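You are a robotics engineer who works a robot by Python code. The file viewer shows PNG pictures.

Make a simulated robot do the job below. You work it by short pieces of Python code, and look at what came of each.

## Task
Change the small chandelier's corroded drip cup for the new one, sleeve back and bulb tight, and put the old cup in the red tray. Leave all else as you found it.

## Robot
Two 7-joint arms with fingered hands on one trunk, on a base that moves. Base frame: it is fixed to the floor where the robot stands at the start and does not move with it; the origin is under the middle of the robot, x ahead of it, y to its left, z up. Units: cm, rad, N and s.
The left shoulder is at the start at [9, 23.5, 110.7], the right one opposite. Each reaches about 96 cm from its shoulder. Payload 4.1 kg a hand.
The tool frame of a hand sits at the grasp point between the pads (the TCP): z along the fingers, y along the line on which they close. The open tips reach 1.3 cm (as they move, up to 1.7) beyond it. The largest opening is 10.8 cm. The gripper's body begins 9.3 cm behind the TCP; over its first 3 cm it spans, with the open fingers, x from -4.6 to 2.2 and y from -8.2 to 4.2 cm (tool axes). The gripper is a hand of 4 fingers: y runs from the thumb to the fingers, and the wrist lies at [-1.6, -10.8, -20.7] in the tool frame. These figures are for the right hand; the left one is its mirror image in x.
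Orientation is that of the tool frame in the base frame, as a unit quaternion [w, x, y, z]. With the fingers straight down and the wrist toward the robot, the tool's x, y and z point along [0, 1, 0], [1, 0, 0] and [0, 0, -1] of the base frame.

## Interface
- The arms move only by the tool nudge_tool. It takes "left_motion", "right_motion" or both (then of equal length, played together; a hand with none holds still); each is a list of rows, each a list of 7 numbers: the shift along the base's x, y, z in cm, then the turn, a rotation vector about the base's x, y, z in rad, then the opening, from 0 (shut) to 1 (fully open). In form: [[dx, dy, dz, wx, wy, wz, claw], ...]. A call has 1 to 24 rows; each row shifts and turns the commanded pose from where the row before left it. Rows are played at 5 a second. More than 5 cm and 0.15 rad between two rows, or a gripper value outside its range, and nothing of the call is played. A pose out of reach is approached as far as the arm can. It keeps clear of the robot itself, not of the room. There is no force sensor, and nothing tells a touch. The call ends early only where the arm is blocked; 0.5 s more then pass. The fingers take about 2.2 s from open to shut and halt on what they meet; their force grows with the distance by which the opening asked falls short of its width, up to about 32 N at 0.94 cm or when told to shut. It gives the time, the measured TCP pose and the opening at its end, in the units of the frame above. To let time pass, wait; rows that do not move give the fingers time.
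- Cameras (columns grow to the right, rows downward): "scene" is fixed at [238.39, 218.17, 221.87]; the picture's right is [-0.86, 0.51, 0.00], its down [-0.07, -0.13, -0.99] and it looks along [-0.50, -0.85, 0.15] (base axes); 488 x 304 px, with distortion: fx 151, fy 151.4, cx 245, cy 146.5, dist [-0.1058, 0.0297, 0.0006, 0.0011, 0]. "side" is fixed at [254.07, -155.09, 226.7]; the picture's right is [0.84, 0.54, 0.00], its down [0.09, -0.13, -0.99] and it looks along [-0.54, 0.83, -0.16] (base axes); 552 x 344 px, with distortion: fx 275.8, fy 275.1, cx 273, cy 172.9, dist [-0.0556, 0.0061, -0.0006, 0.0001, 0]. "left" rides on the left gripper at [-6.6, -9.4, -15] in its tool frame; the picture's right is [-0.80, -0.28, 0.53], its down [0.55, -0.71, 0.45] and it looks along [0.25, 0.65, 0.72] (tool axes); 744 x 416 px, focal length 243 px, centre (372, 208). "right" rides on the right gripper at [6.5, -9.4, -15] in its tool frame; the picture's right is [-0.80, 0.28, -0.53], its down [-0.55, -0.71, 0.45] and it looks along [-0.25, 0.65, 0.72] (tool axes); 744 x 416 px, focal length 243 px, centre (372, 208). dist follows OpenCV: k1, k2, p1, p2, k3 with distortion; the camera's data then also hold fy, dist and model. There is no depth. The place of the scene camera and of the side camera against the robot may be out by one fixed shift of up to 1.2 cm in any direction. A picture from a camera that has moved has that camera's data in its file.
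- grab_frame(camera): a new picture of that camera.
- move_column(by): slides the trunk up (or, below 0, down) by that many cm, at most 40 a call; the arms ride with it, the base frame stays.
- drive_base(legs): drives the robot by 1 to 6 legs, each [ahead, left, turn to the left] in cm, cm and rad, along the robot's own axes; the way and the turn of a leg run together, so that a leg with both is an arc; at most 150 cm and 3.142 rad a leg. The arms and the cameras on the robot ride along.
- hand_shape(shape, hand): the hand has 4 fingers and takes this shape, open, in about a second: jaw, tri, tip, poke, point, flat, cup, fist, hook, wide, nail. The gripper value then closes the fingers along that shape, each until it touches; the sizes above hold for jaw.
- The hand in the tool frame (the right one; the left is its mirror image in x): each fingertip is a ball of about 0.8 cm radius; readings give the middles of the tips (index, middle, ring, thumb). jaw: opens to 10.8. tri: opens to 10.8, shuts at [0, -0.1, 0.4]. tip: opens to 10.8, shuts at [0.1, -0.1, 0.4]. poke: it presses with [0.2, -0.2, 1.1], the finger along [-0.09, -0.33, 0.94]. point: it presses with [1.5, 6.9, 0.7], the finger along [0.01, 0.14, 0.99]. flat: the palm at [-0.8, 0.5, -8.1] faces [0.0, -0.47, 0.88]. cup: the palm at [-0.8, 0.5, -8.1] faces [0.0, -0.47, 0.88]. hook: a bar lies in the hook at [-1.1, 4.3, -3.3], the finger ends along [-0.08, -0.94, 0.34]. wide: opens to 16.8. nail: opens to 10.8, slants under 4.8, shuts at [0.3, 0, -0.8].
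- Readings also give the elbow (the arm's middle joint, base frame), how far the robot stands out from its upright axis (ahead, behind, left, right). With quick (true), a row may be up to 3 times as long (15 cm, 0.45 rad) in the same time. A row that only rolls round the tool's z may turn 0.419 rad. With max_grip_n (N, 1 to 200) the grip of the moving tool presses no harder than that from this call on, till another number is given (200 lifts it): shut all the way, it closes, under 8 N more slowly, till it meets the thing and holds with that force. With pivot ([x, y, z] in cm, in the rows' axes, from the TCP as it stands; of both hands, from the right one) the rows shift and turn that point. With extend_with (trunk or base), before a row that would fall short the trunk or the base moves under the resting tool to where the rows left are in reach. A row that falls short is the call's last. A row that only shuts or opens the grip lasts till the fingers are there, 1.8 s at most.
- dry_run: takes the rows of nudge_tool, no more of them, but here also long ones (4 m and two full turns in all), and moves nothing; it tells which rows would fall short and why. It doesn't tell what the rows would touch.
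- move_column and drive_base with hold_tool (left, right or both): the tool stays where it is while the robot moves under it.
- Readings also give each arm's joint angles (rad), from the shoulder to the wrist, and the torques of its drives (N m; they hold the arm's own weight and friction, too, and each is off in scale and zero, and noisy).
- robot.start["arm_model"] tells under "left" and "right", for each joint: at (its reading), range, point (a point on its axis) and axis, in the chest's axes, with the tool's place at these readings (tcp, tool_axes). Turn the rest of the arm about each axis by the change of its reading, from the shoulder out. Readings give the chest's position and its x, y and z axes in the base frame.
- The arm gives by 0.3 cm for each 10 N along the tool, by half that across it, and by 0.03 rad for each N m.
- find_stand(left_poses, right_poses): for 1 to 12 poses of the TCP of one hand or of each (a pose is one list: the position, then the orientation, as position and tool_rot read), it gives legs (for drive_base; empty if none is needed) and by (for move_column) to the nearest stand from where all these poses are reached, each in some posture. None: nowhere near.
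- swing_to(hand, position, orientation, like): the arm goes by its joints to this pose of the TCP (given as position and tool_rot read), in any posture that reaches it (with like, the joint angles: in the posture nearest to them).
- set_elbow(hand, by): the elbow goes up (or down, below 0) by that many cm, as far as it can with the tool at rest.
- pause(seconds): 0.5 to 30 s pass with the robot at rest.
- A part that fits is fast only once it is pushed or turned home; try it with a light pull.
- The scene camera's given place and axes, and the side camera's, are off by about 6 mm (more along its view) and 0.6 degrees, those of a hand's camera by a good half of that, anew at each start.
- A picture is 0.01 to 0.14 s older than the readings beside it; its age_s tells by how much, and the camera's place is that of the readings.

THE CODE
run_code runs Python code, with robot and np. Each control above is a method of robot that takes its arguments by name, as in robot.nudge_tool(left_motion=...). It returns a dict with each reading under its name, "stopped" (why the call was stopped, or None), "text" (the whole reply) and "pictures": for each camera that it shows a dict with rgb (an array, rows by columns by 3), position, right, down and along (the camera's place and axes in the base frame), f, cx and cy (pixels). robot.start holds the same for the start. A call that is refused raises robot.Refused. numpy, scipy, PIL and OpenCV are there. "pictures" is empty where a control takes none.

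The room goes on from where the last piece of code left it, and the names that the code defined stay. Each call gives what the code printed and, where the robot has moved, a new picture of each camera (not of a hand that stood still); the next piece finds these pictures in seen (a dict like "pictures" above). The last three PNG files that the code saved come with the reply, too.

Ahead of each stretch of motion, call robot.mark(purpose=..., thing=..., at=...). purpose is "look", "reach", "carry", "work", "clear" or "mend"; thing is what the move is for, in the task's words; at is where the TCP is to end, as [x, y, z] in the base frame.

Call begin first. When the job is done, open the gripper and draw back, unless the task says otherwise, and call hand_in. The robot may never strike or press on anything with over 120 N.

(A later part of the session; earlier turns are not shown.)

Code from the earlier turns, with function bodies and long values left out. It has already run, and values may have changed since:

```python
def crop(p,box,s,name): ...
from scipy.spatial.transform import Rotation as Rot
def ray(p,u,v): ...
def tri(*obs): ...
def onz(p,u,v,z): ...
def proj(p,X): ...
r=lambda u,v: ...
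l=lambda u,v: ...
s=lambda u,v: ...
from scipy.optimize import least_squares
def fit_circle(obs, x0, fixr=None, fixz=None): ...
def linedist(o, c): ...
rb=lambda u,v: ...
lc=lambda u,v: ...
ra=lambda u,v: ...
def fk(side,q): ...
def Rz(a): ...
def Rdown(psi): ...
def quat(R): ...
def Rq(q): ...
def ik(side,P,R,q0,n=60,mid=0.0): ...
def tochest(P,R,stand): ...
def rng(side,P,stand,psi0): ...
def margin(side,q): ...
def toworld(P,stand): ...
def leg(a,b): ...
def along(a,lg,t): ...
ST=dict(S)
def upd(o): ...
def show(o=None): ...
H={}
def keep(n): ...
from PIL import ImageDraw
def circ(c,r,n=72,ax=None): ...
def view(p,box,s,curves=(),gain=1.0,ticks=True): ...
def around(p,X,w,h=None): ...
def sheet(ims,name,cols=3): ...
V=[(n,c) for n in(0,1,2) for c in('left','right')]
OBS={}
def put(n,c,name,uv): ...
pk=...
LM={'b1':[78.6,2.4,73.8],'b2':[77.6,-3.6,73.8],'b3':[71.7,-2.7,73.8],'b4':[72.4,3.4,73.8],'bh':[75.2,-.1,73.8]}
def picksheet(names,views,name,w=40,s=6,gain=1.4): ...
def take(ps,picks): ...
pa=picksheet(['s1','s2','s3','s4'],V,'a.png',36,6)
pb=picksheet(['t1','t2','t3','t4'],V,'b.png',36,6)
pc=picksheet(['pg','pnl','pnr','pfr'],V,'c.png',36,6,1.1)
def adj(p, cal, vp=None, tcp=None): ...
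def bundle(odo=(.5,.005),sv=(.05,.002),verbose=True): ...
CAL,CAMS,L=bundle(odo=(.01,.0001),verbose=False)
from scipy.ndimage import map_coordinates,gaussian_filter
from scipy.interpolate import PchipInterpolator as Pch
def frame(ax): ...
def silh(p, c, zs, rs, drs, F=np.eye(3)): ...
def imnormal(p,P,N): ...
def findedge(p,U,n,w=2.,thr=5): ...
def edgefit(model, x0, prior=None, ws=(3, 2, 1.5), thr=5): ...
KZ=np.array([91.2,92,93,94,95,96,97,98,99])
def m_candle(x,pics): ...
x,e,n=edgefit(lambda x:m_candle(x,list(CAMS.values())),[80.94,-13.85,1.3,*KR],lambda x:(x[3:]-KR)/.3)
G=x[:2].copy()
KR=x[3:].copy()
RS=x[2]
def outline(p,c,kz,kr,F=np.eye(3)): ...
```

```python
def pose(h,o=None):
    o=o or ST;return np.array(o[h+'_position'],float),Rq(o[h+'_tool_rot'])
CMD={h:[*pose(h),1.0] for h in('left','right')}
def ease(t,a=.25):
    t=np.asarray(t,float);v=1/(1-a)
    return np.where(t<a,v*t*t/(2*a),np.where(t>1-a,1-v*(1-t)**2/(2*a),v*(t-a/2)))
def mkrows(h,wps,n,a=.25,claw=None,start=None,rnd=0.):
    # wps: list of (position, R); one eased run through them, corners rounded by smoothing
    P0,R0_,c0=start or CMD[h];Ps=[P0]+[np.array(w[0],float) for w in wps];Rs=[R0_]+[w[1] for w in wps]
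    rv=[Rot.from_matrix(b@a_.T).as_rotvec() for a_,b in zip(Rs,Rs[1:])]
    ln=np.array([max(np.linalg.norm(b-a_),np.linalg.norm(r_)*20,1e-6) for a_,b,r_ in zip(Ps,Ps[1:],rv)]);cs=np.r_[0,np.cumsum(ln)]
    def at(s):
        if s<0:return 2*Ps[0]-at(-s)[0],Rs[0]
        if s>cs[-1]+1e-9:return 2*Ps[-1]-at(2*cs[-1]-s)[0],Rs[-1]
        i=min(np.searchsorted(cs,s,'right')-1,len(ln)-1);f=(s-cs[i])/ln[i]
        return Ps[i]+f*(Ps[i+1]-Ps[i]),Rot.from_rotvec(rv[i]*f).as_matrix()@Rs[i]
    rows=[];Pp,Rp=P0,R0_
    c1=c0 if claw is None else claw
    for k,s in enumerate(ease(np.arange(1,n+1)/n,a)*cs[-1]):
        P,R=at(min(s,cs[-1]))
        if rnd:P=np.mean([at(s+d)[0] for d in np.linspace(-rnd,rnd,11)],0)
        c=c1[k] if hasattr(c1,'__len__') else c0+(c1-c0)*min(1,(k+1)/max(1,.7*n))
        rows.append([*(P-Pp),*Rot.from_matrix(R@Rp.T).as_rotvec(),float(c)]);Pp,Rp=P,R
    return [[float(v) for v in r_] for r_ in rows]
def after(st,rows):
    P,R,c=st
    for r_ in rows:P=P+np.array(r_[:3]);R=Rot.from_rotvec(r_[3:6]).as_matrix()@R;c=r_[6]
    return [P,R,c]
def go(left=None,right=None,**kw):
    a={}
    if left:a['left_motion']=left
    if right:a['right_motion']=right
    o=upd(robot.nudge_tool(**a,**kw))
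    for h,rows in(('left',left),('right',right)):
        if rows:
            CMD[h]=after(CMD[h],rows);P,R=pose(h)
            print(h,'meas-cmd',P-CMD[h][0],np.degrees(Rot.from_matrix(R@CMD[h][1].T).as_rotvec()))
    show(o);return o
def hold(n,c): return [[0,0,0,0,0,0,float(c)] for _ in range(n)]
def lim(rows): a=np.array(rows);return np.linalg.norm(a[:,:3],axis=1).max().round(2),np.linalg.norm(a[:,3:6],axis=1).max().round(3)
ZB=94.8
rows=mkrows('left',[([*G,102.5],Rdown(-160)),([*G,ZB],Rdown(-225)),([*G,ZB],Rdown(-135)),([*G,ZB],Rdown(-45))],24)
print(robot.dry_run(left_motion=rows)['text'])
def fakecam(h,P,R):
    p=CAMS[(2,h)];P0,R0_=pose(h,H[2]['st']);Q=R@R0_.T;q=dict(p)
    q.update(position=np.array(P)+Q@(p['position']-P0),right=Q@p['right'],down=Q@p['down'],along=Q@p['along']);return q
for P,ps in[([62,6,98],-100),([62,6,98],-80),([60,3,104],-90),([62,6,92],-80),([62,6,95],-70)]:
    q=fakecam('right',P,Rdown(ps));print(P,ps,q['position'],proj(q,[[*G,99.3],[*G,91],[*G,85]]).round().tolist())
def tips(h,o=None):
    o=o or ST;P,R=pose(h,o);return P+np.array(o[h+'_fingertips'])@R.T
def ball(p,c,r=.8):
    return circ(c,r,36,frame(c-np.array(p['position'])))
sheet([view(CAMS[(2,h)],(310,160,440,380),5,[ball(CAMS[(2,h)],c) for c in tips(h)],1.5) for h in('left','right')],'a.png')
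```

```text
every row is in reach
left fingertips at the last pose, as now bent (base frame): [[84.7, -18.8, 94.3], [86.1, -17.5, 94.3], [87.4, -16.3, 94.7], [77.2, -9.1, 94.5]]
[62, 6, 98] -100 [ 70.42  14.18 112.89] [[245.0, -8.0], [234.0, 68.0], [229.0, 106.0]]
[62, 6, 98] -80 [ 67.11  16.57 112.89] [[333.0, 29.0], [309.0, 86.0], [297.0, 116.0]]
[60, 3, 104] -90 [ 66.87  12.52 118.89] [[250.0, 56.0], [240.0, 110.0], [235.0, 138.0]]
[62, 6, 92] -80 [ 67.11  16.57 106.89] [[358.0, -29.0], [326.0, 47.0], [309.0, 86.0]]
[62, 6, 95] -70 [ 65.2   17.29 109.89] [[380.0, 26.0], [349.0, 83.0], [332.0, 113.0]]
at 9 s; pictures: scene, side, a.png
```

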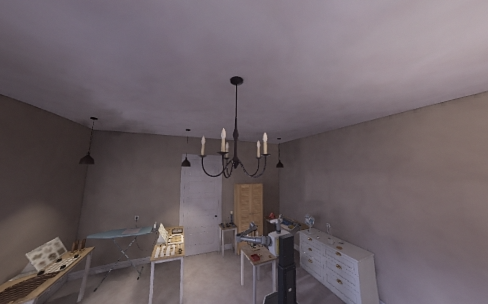

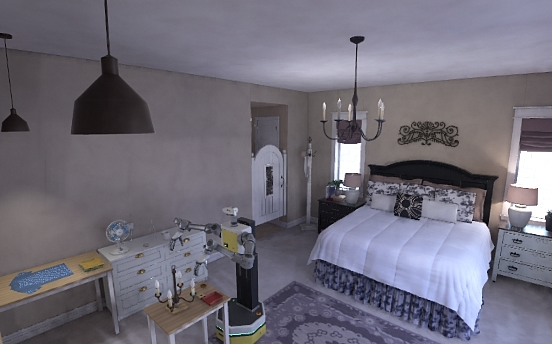

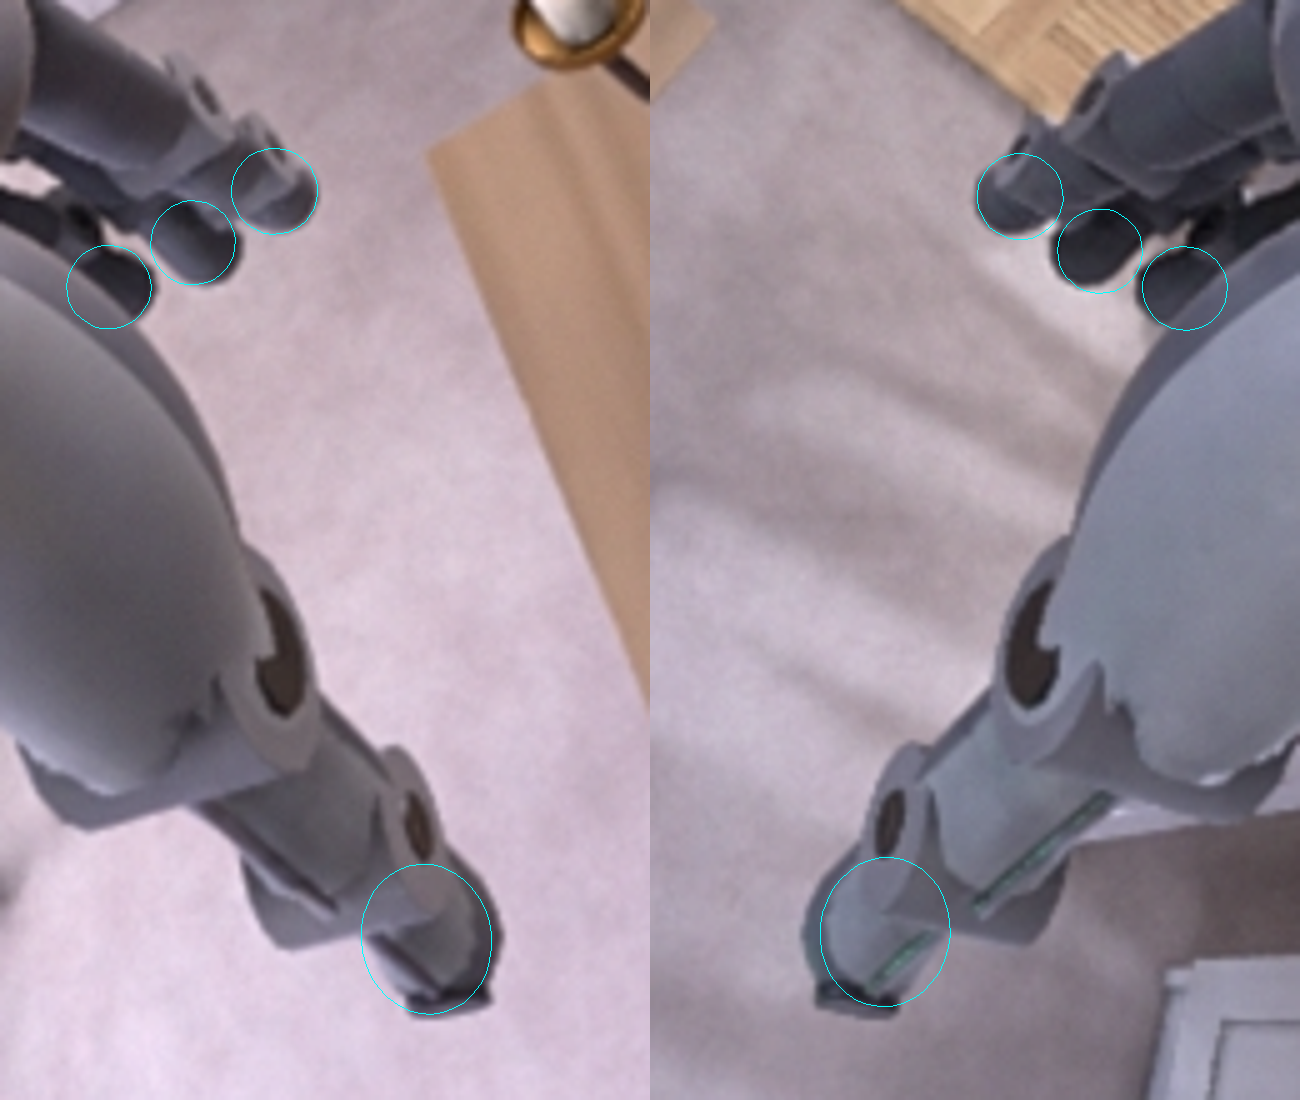

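```python
robot.mark(purpose='reach',thing='bulb over the corroded drip cup',at=[*map(float,G),ZB])
upd(robot.hand_shape(shape='tri',hand='left'));upd(robot.hand_shape(shape='tri',hand='right'))
print(ST['left_fingertips'],ST['right_fingertips'])
CMD={h:[*pose(h),1.0] for h in('left','right')}
rl=mkrows('left',[([*G,102.3],Rdown(-160))],12,claw=.7)
rr=mkrows('right',[([61,6,99],Rdown(-85))],12,claw=.6)
print(lim(rl),lim(rr))
o=go(rl,rr);print(ST['left_fingertips'],ST['right_fingertips'],ST['chest position'])
```

```text
[[-1.01, 6.06, 0.44], [1.0, 6.22, 0.38], [2.69, -0.71, -6.0], [0.68, -6.15, 0.16]] [[1.04, 6.13, 0.45], [-1.0, 6.12, 0.41], [-2.75, -0.85, -5.45], [-0.69, -6.04, 0.17]]
(np.float64(1.07), np.float64(0.127)) (np.float64(2.69), np.float64(0.018))
left meas-cmd [ 0.13  0.05 -0.13] [0.16 0.03 0.04]
right meas-cmd [0.01 0.19 0.12] [ 0.23 -0.1  -0.07]
t 14.0 stopped None
  left [81.03, -13.86, 102.17] psi -160.0 z [-0.0, 0.003, -1.0] w 7.87 q [1.166, 0.881, -0.848, 1.834, 1.496, -1.201, -0.019]
  right [61.01, 6.19, 99.12] psi -85.1 z [0.002, 0.004, -1.0] w 6.56 q [1.052, 0.908, -0.719, 2.316, -2.178, 1.749, -1.948]
[[-0.83, 4.54, 0.36], [0.99, 4.59, 0.42], [2.65, -0.78, -6.03], [0.56, -4.63, 0.33]] [[1.08, 4.13, 0.55], [-0.91, 3.99, 0.51], [-2.72, -0.69, -5.94], [-0.36, -4.15, 0.29]] [76.12, 52.77, 118.22]
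at 14 s; pictures: scene, right, left, side
```

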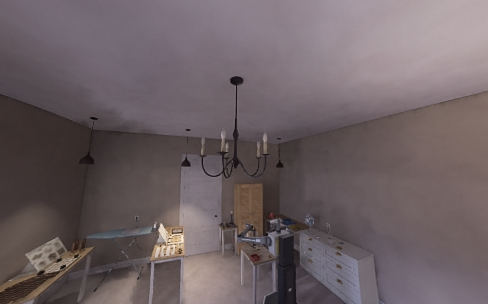

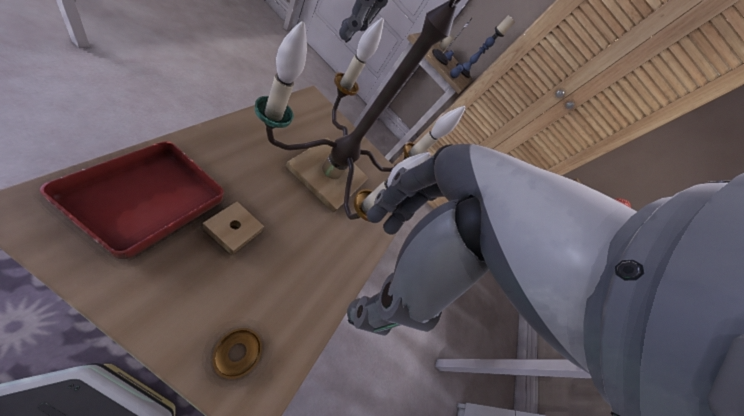

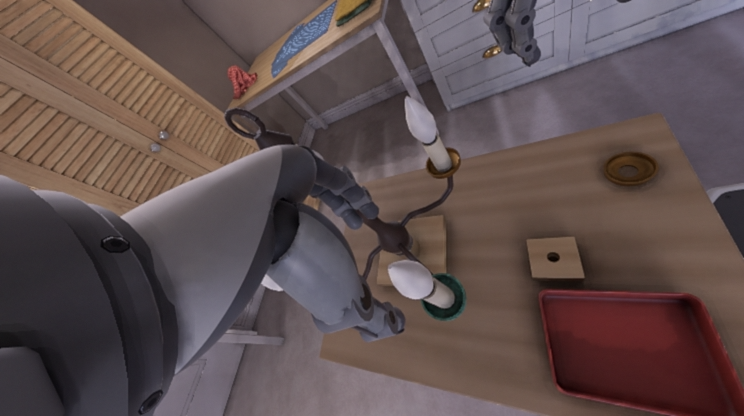

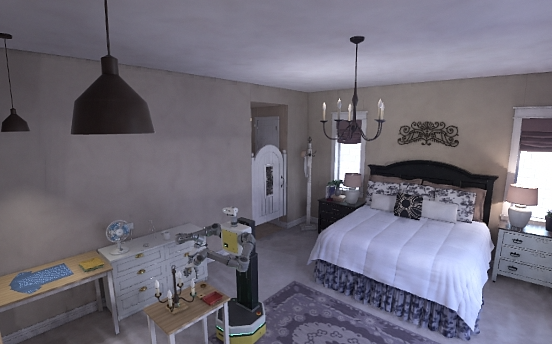

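```python
keep(3)
def cam(n,h): return adj(H[n]['pics'][h],CAL[h])
def fitaxis(pics,x0=None):
    return edgefit(lambda x:m_candle([x[0],x[1],RS,*KR],pics),G if x0 is None else x0,ws=(2.5,1.5))
print(fitaxis([cam(3,'left'),cam(3,'right')]))
cv=lambda p:outline(p,[*G,0],KZ,KR)+[circ([*G,85.4],3),circ([*G,91.25],RS)]
sheet([view(p,around(p,[*G,92],110,130),6,cv(p),1.3) for p in(cam(3,'left'),cam(3,'right'))],'a.png')
LM['t1']=[53.8,21,71.7]
pa=picksheet(['b1','b2','b3','b4','bh','pg'],[(3,'left'),(3,'right')],'b.png',30,8,1.3)
pb=picksheet(['s1','s2','s4','t2','t3','pnl'],[(3,'left'),(3,'right')],'c.png',30,8,1.3)
for m in pa['meta']+pb['meta']: pass
```

```text
(array([ 80.85, -13.81]), np.float64(0.19946021053468788), 161)
at 14 s; pictures: a.png, b.png, c.png
```

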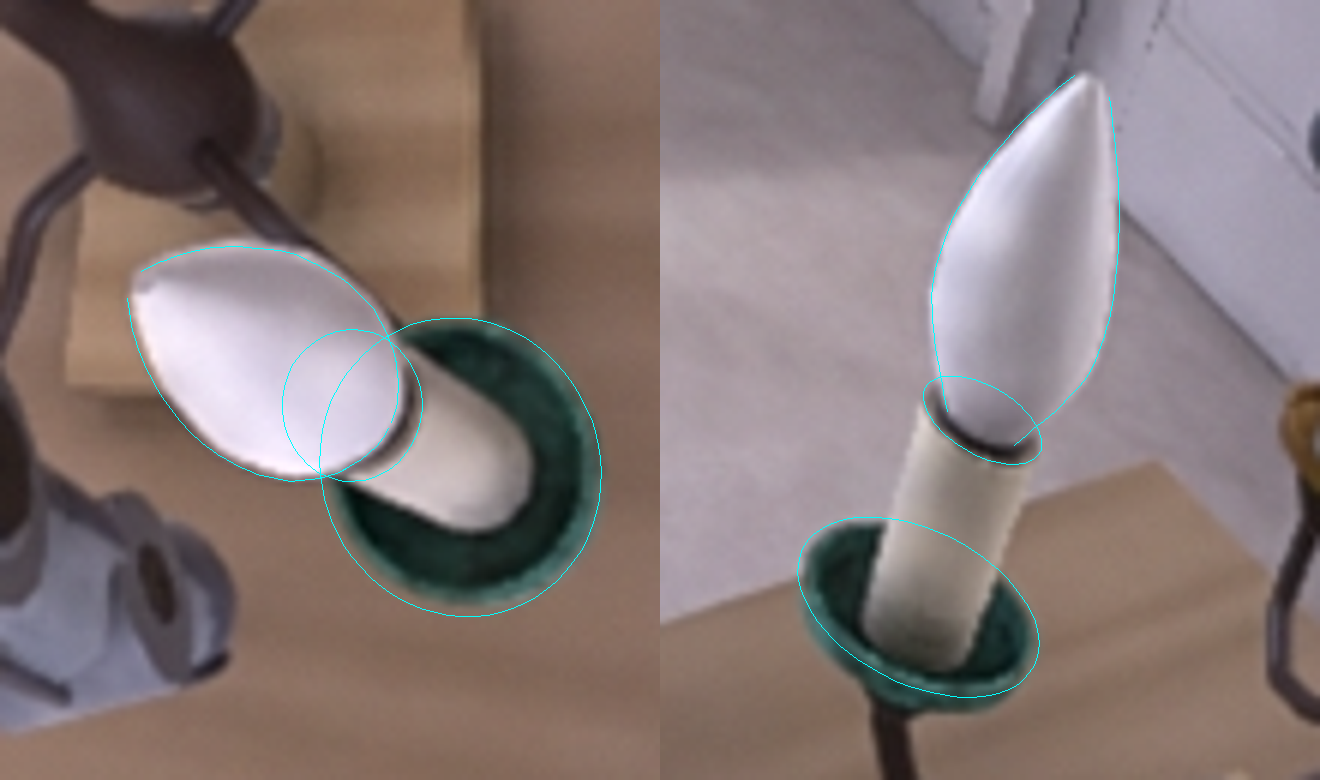

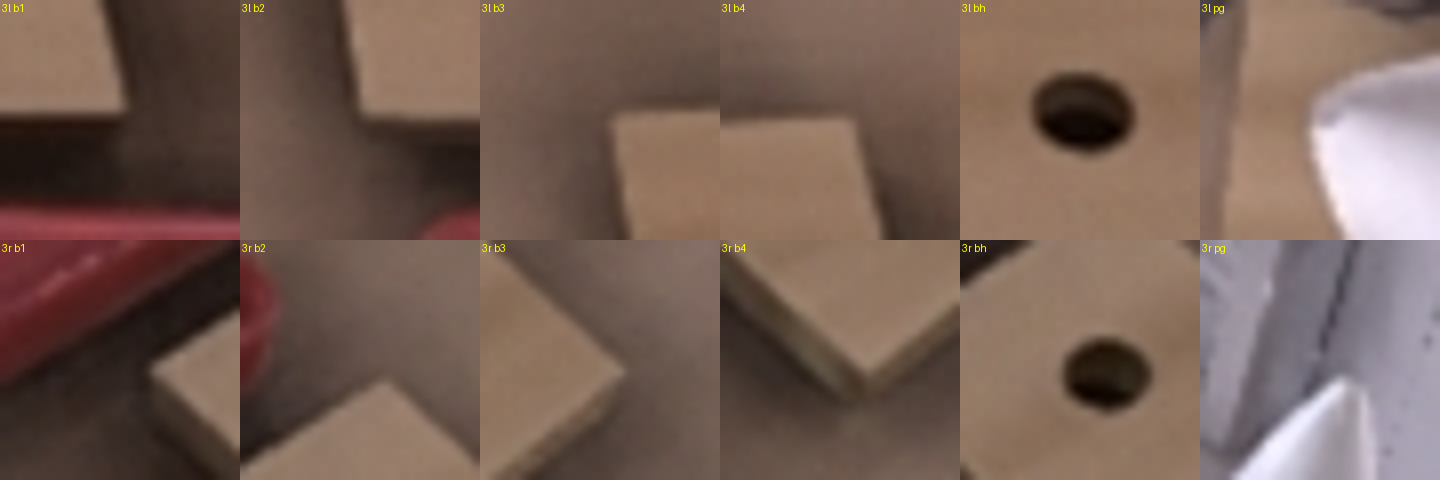

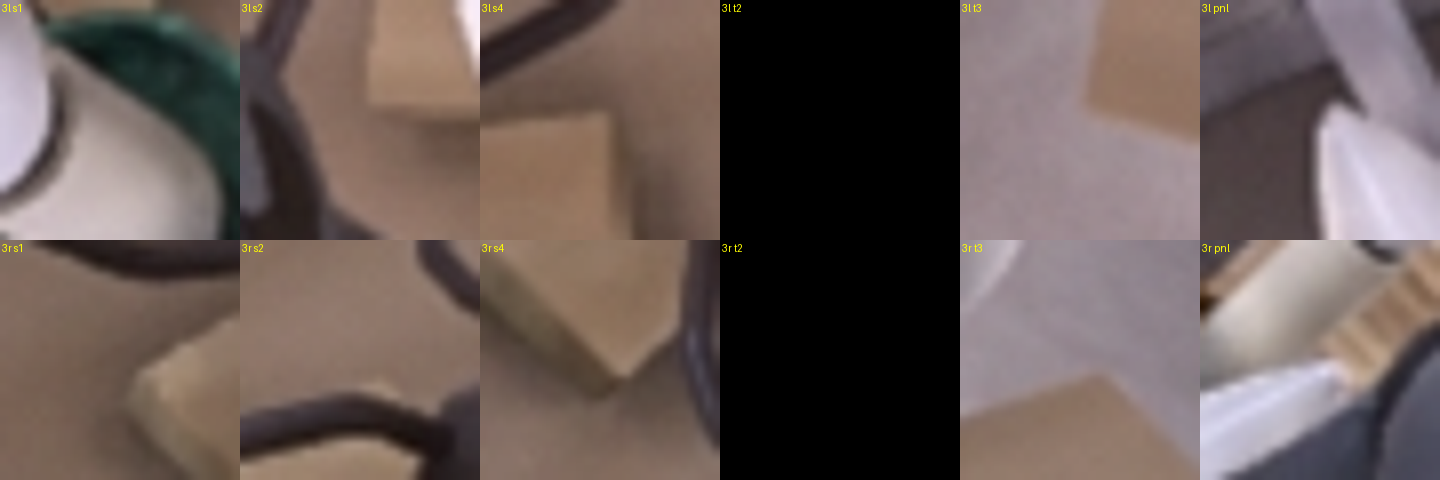

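```python
take(pa,[(127,113),(362,118),(611,112),(853,117),(1083,113),(1329,114),(151,372),(386,379),(626,371),(868,377),(1107,374),(1347,387)])
take(pb,[(368,103),(611,113),(1085,104),(1334,112),(143,376),(618,377),(1103,372)])
CAL,CAMS,L=bundle(odo=(.01,.0001));LM.update(L)
x,e,n=edgefit(lambda x:m_candle(x,list(CAMS.values())),[*G,RS,*KR],lambda x:(x[3:]-KR)/.3,ws=(2,1.5));print(x,e,n)
G=x[:2].copy();KR=x[3:].copy();RS=x[2]
OFF={'left':np.array([.08,.03,-.08]),'right':np.array([0,.1,.08])}
rl=mkrows('left',[(np.array([*G,ZB])-OFF['left'],Rdown(-225))],12,claw=.5);print(lim(rl))
o=go(rl);print(ST['left_fingertips'])
```

```text
cost 45.524539625551355 126
left [ 0.   -0.08 -0.08] [-0.45 -0.05 -0.06]
right [-0.26  0.09 -0.11] [ 0.27 -0.22 -0.08]
sd [0.14 0.12 0.17] [0.13 0.11 0.13] [0.14 0.14 0.17] [0.13 0.11 0.14]
odo 0 [-0.  0.] -0.0001180529808208101
odo 1 [ 0. -0.] -3.9724837996986094e-05
(0, 'left') [-0.   -0.01  0.  ] [-0.04  0.01  0.03] rms 0.33 b4 0.69
(0, 'right') [-0.04  0.01 -0.08] [-0.02  0.06 -0.  ] rms 0.42 s3 0.59
(1, 'left') [ 0.03 -0.01 -0.  ] [ 0.03  0.11 -0.09] rms 0.41 pg 0.8
(1, 'right') [ 0.02 -0.01  0.02] [-0.09  0.02 -0.02] rms 0.39 b3 0.96
(2, 'left') [0.   0.02 0.03] [-0.03 -0.05 -0.03] rms 0.32 s2 0.51
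(2, 'right') [-0.01  0.    0.  ] [ 0.02 -0.04  0.06] rms 0.20 pnr 0.26
(3, 'left') [ 0.    0.01 -0.03] [-0.07  0.02  0.14] rms 0.25 b4 0.41
(3, 'right') [ 0.   -0.01  0.04] [-0.03 -0.09 -0.01] rms 0.27 s4 0.45
{'b1': [78.18, 2.57, 73.9], 'b2': [77.32, -3.4, 73.97], 'b3': [71.37, -2.51, 74.07], 'b4': [72.22, 3.42, 73.88], 'bh': [74.78, 0.04, 74.02], 's1': [76.76, -16.98, 73.5], 's2': [74.83, -30.81, 73.32], 's3': [60.96, -28.59, 73.51], 's4': [63.03, -15.05, 73.36], 't2': [96.84, 14.72, 71.64], 't3': [87.91, -46.1, 71.66], 't4': [44.88, -39.91, 71.59], 'pg': [80.96, -13.82, 99.28], 'pnl': [59.94, -10.75, 99.34], 'pnr': [56.89, -31.7, 99.32], 'pfr': [77.79, -34.66, 99.21]}
[ 80.92 -13.87   1.35   0.84   1.18   1.55   1.77   1.73   1.53   1.23   0.83   0.36] 0.18099405916048683 578
(np.float64(0.82), np.float64(0.126))
left meas-cmd [ 0.01  0.1  -0.1 ] [-0.15  0.06  0.03]
t 16.7 stopped None
  left [80.85, -13.8, 94.78] psi 135.0 z [-0.001, -0.003, -1.0] w 5.47 q [1.237, 0.597, -0.845, 1.258, 1.902, -1.707, -1.361]
  right [60.98, 6.19, 99.12] psi -85.1 z [0.002, 0.004, -1.0] w 6.56 q [1.049, 0.908, -0.721, 2.32, -2.182, 1.747, -1.946]
[[-0.87, 3.46, 0.46], [0.96, 3.48, 0.38], [2.65, -0.78, -6.03], [0.29, -3.48, 0.32]]
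at 17 s; pictures: scene, left, side
```

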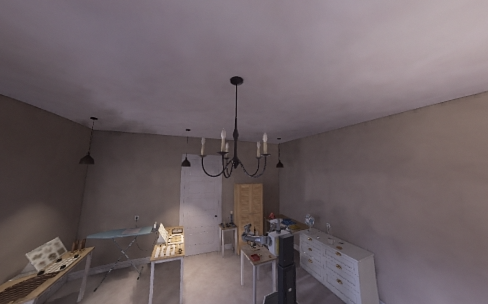

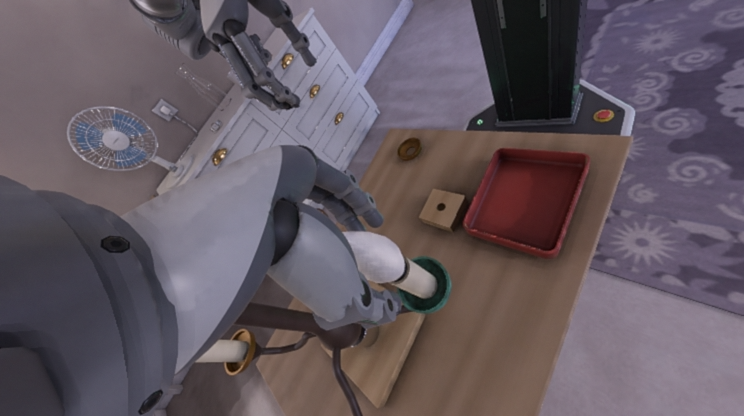

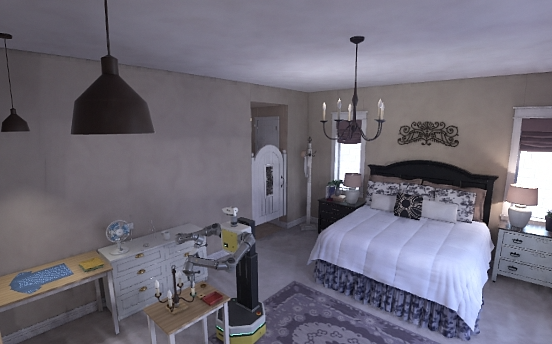

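```python
def getpic(h):
    o=robot.grab_frame(camera=h);return o['pictures'][h]
def snap(n):
    H[n]={'pics':{h:getpic(h) for h in('left','right')},'st':dict(ST)};return cam(n,'left'),cam(n,'right')
pl,pr=snap(4)
cv=lambda p:outline(p,[*G,0],KZ,KR)+[circ([*G,85.35],3),circ([*G,91.25],RS)]
sheet([view(p,around(p,[*G,92],130,130),6,cv(p)+[ball(p,c) for c in tips('left')[[0,1,3]]],1.3) for p in(pl,pr)],'a.png')
print(fitaxis([pl,pr]))
pa=picksheet(['b1','b2','b3','b4','bh','t2'],[(4,'left')],'b.png',30,8,1.3)
pb=picksheet(['s1','s2','s3','t1','t3','t4'],[(4,'left'),(3,'left')],'c.png',30,8,1.3)
```

```text
(array([ 80.85, -13.75]), np.float64(0.24529522008994245), 133)
at 17 s; pictures: a.png, b.png, c.png
```

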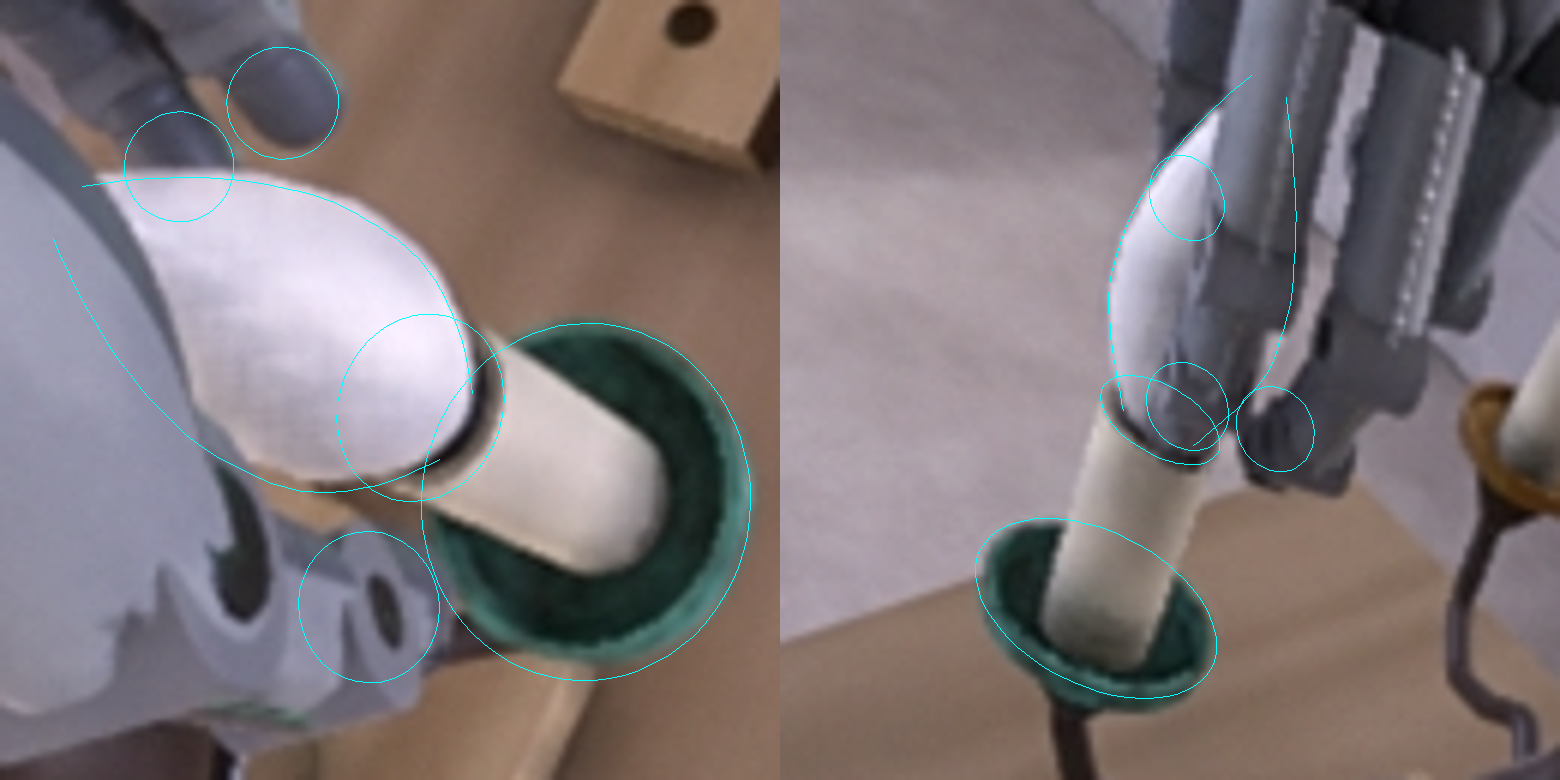

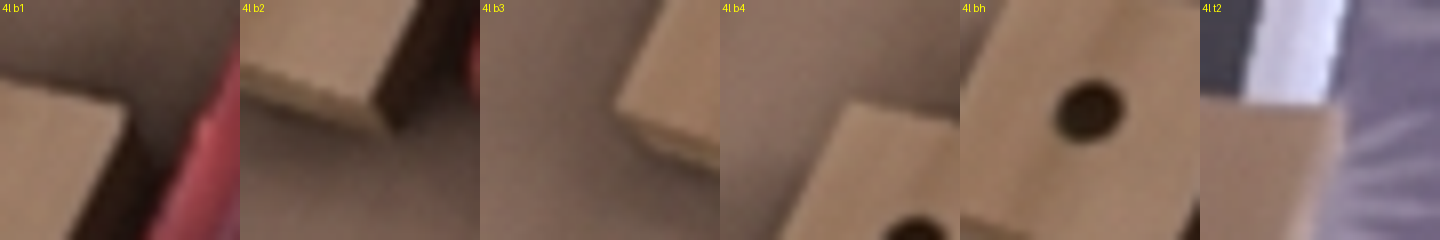

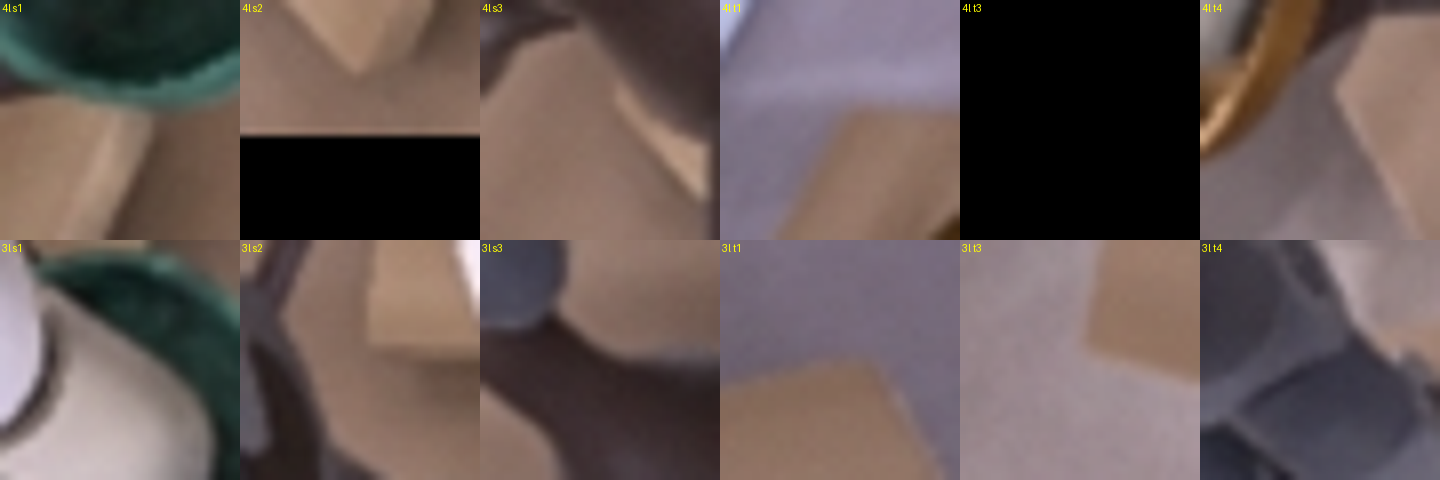

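```python
take(pa,[(127,105),(369,100),(615,105),(849,100),(1090,112),(1337,107)])
take(pb,[(358,75),(846,110),(1336,90),(871,357)])
CAL,CAMS,L=bundle(odo=(.01,.0001));LM.update(L)
x,e,n=edgefit(lambda x:m_candle(x,list(CAMS.values())),[*G,RS,*KR],lambda x:(x[3:]-KR)/.3,ws=(2,1.5));print(x,e,n)
G=x[:2].copy();KR=x[3:].copy();RS=x[2]
print('torque open',ST['left_joint torques'])
robot.mark(purpose='work',thing='bulb: unscrew',at=[*map(float,G),ZB+.15])
o=go(hold(1,0),max_grip_n=12);print(ST['left_fingertips'],ST['left_joint torques'])
```

```text
cost 52.19233698783061 143
left [ 0.01 -0.05 -0.11] [-0.51 -0.08 -0.12]
right [-0.24  0.1  -0.1 ] [ 0.3  -0.26 -0.12]
sd [0.13 0.12 0.17] [0.11 0.1  0.12] [0.14 0.14 0.17] [0.12 0.1  0.13]
odo 0 [-0.  0.] -3.992798102390508e-05
odo 1 [ 0. -0.] -0.00013090444246540141
(0, 'left') [ 0.   -0.01  0.01] [-0.03 -0.02  0.03] rms 0.35 b4 0.73
(0, 'right') [-0.03  0.02 -0.09] [-0.01  0.04 -0.01] rms 0.43 s2 0.64
(1, 'left') [ 0.03 -0.01  0.01] [ 0.02  0.1  -0.12] rms 0.41 pg 0.78
(1, 'right') [ 0.01 -0.01  0.02] [-0.09  0.02 -0.01] rms 0.39 b3 0.97
(2, 'left') [0.01 0.02 0.03] [-0.03 -0.04 -0.07] rms 0.36 s2 0.73
(2, 'right') [-0.01  0.    0.01] [ 0.02 -0.03  0.06] rms 0.21 bh 0.28
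(3, 'left') [-0.01  0.03 -0.04] [-0.04  0.07  0.12] rms 0.25 b4 0.39
(3, 'right') [ 0.   -0.    0.04] [-0.02 -0.08  0.01] rms 0.27 s4 0.48
(4, 'left') [ 0.   -0.03 -0.  ] [-0.08 -0.02  0.08] rms 0.33 t1 0.58
{'b1': [78.17, 2.61, 73.92], 'b2': [77.33, -3.36, 73.95], 'b3': [71.38, -2.48, 74.03], 'b4': [72.22, 3.45, 73.88], 'bh': [74.79, 0.07, 73.97], 's1': [76.79, -16.95, 73.48], 's2': [74.84, -30.71, 73.39], 's3': [60.99, -28.58, 73.49], 's4': [63.04, -15.03, 73.35], 't1': [53.51, 21.3, 71.22], 't2': [96.88, 14.8, 71.58], 't3': [87.96, -46.05, 71.64], 't4': [44.92, -39.9, 71.59], 'pg': [80.98, -13.79, 99.26], 'pnl': [59.95, -10.74, 99.33], 'pnr': [56.92, -31.7, 99.31], 'pfr': [77.83, -34.64, 99.19]}
[ 80.94 -13.85   1.35   0.86   1.19   1.55   1.76   1.72   1.52   1.22   0.82   0.35] 0.19665755491153195 651
torque open [25.76, 8.21, 7.08, 3.95, 0.06, 0.02, 0.24]
left meas-cmd [ 0.01  0.08 -0.13] [-0.11 -0.04  0.03]
t 18.6 stopped None
  left [80.85, -13.82, 94.75] psi 135.0 z [0.001, -0.002, -1.0] w 2.86 q [1.237, 0.597, -0.845, 1.258, 1.901, -1.707, -1.36]
  right [60.97, 6.11, 99.16] psi -85.1 z [0.002, 0.004, -1.0] w 6.56 q [1.049, 0.906, -0.723, 2.321, -2.183, 1.749, -1.944]
[[-0.89, 2.03, 0.46], [1.08, 1.9, 0.4], [2.72, -0.76, -6.56], [0.2, -2.32, 0.3]] [25.1, 8.0, 6.76, 3.4, 0.32, 0.01, 0.32]
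at 19 s; pictures: scene, left, side
```

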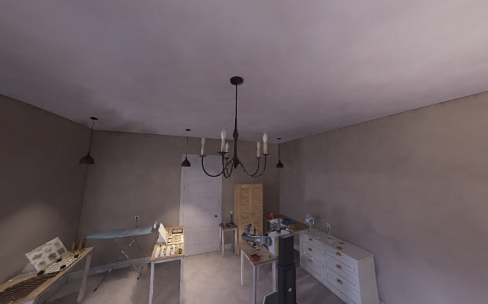

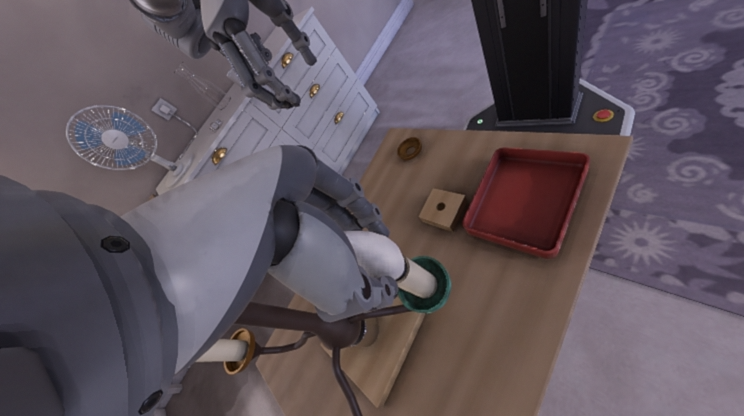

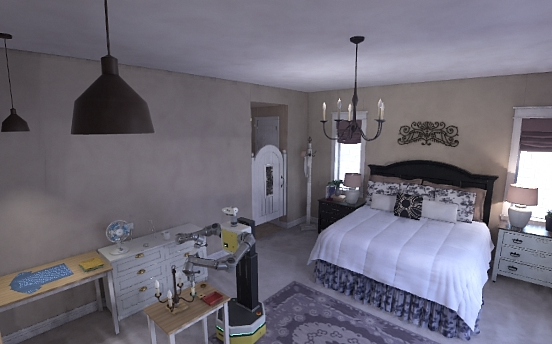

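```python
pl5,pr5=snap(5)
def psi_of(R): return np.degrees(np.arctan2(R[1,1],R[0,1]))
def turn(h,deg,dP,n,claw=None,a=.2):
    s=np.diff(np.r_[0,ease(np.arange(1,n+1)/n,a)]);c=CMD[h][2] if claw is None else claw
    return [[*(float(v*k) for v in dP),0,0,float(np.radians(deg)*k),float(c)] for k in s]
rl=turn('left',90,[.06,-.03,.12],10);print(lim(rl))
o=go(rl);print(ST['left_fingertips'],ST['left_joint torques'])
pl,pr=snap(6)
cv=lambda p:outline(p,[*G,0],KZ,KR)+[circ([*G,85.35],3),circ([*G,91.25],RS)]
sheet([view(p,around(p,[*G,92],130,130),5,cv(p),1.3) for p in(pl5,pr5,pl,pr)],'a.png',2)
```

```text
(np.float64(0.02), np.float64(0.196))
left meas-cmd [ 0.11  0.07 -0.09] [-0.02  0.26 -0.03]
t 21.1 stopped None
  left [81.01, -13.86, 94.91] psi -135.0 z [-0.004, -0.0, -1.0] w 2.6 q [1.026, 0.853, -0.939, 1.957, 1.023, -1.166, 0.546]
  right [61.0, 6.09, 99.16] psi -85.1 z [0.002, 0.004, -1.0] w 6.56 q [1.058, 0.908, -0.716, 2.32, -2.171, 1.756, -1.944]
[[-1.02, 1.99, 0.46], [0.93, 1.99, 0.43], [2.66, -0.46, -7.1], [0.18, -2.35, 0.33]] [19.48, 7.56, 8.72, 3.96, -0.51, 0.1, 0.21]
at 21 s; pictures: scene, left, side, a.png
```

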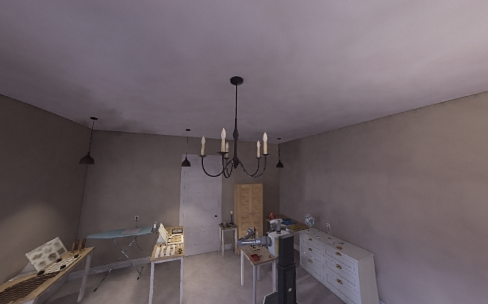

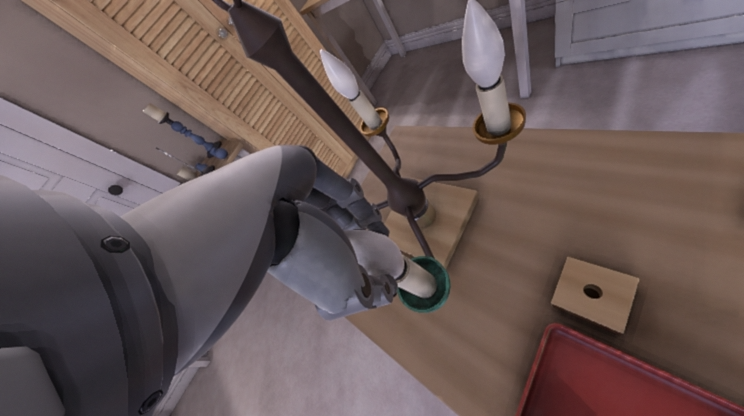

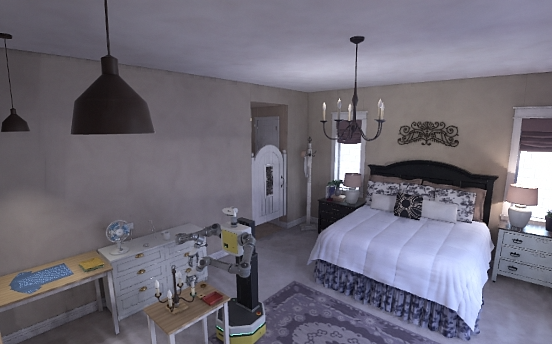

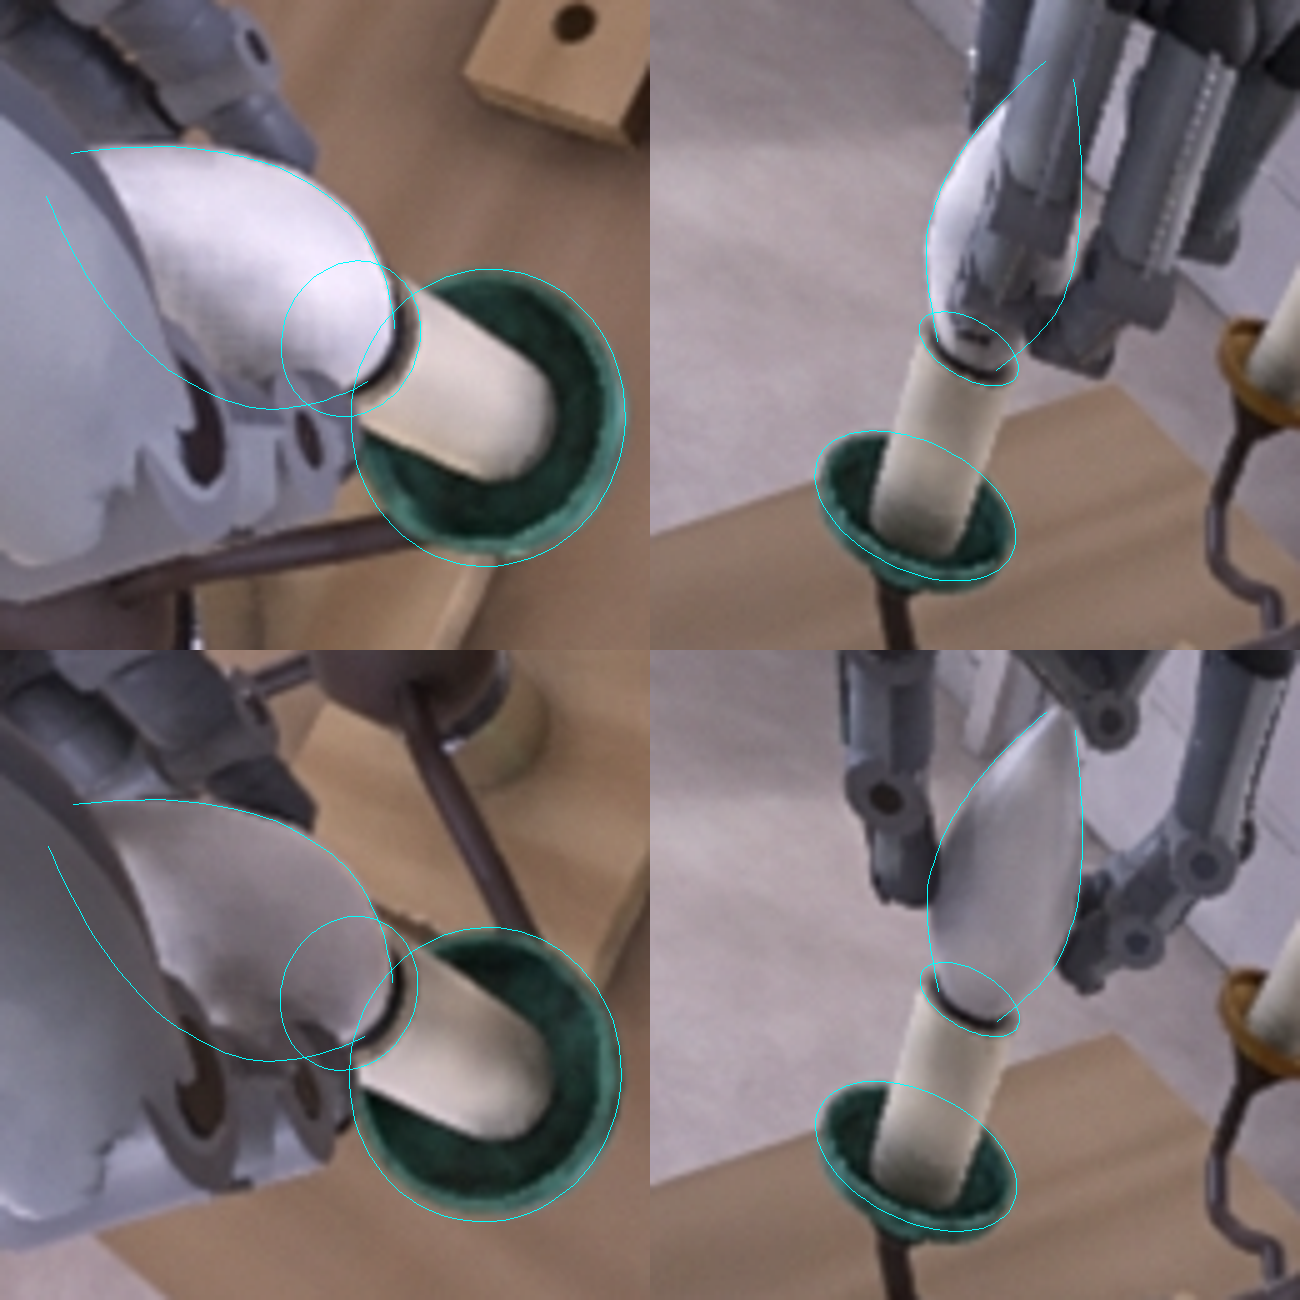

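```python
rl=turn('left',90,[-.03,0,.07],9);print(lim(rl))
o=go(rl);print(ST['left_fingertips'],ST['left_joint torques'])
pl,pr=snap(7)
sheet([view(p,around(p,[*G,92],130,130),6,cv(p),1.3) for p in(pl,pr)],'a.png',2)
bx=around(pr,[*G,92.5],50,70)
sheet([view(cam(n,'right'),bx,10,(),1.4) for n in(3,6,7)],'b.png',3)
```

```text
(np.float64(0.01), np.float64(0.218))
left meas-cmd [ 0.14  0.28 -0.1 ] [ 0.15 -0.06  0.03]
t 23.4 stopped None
  left [81.01, -13.65, 94.97] psi -45.0 z [0.001, 0.003, -1.0] w 2.64 q [1.274, 0.604, -1.215, 1.841, 0.878, -2.014, 2.197]
  right [60.98, 6.09, 99.17] psi -85.1 z [0.002, 0.004, -1.0] w 6.56 q [1.058, 0.908, -0.716, 2.318, -2.171, 1.754, -1.944]
[[-1.02, 2.02, 0.33], [0.93, 1.99, 0.43], [2.66, -0.46, -7.1], [0.18, -2.35, 0.33]] [23.0, 4.98, 8.05, 3.17, -1.12, -0.12, 0.22]
at 23 s; pictures: scene, left, side, a.png, b.png
```

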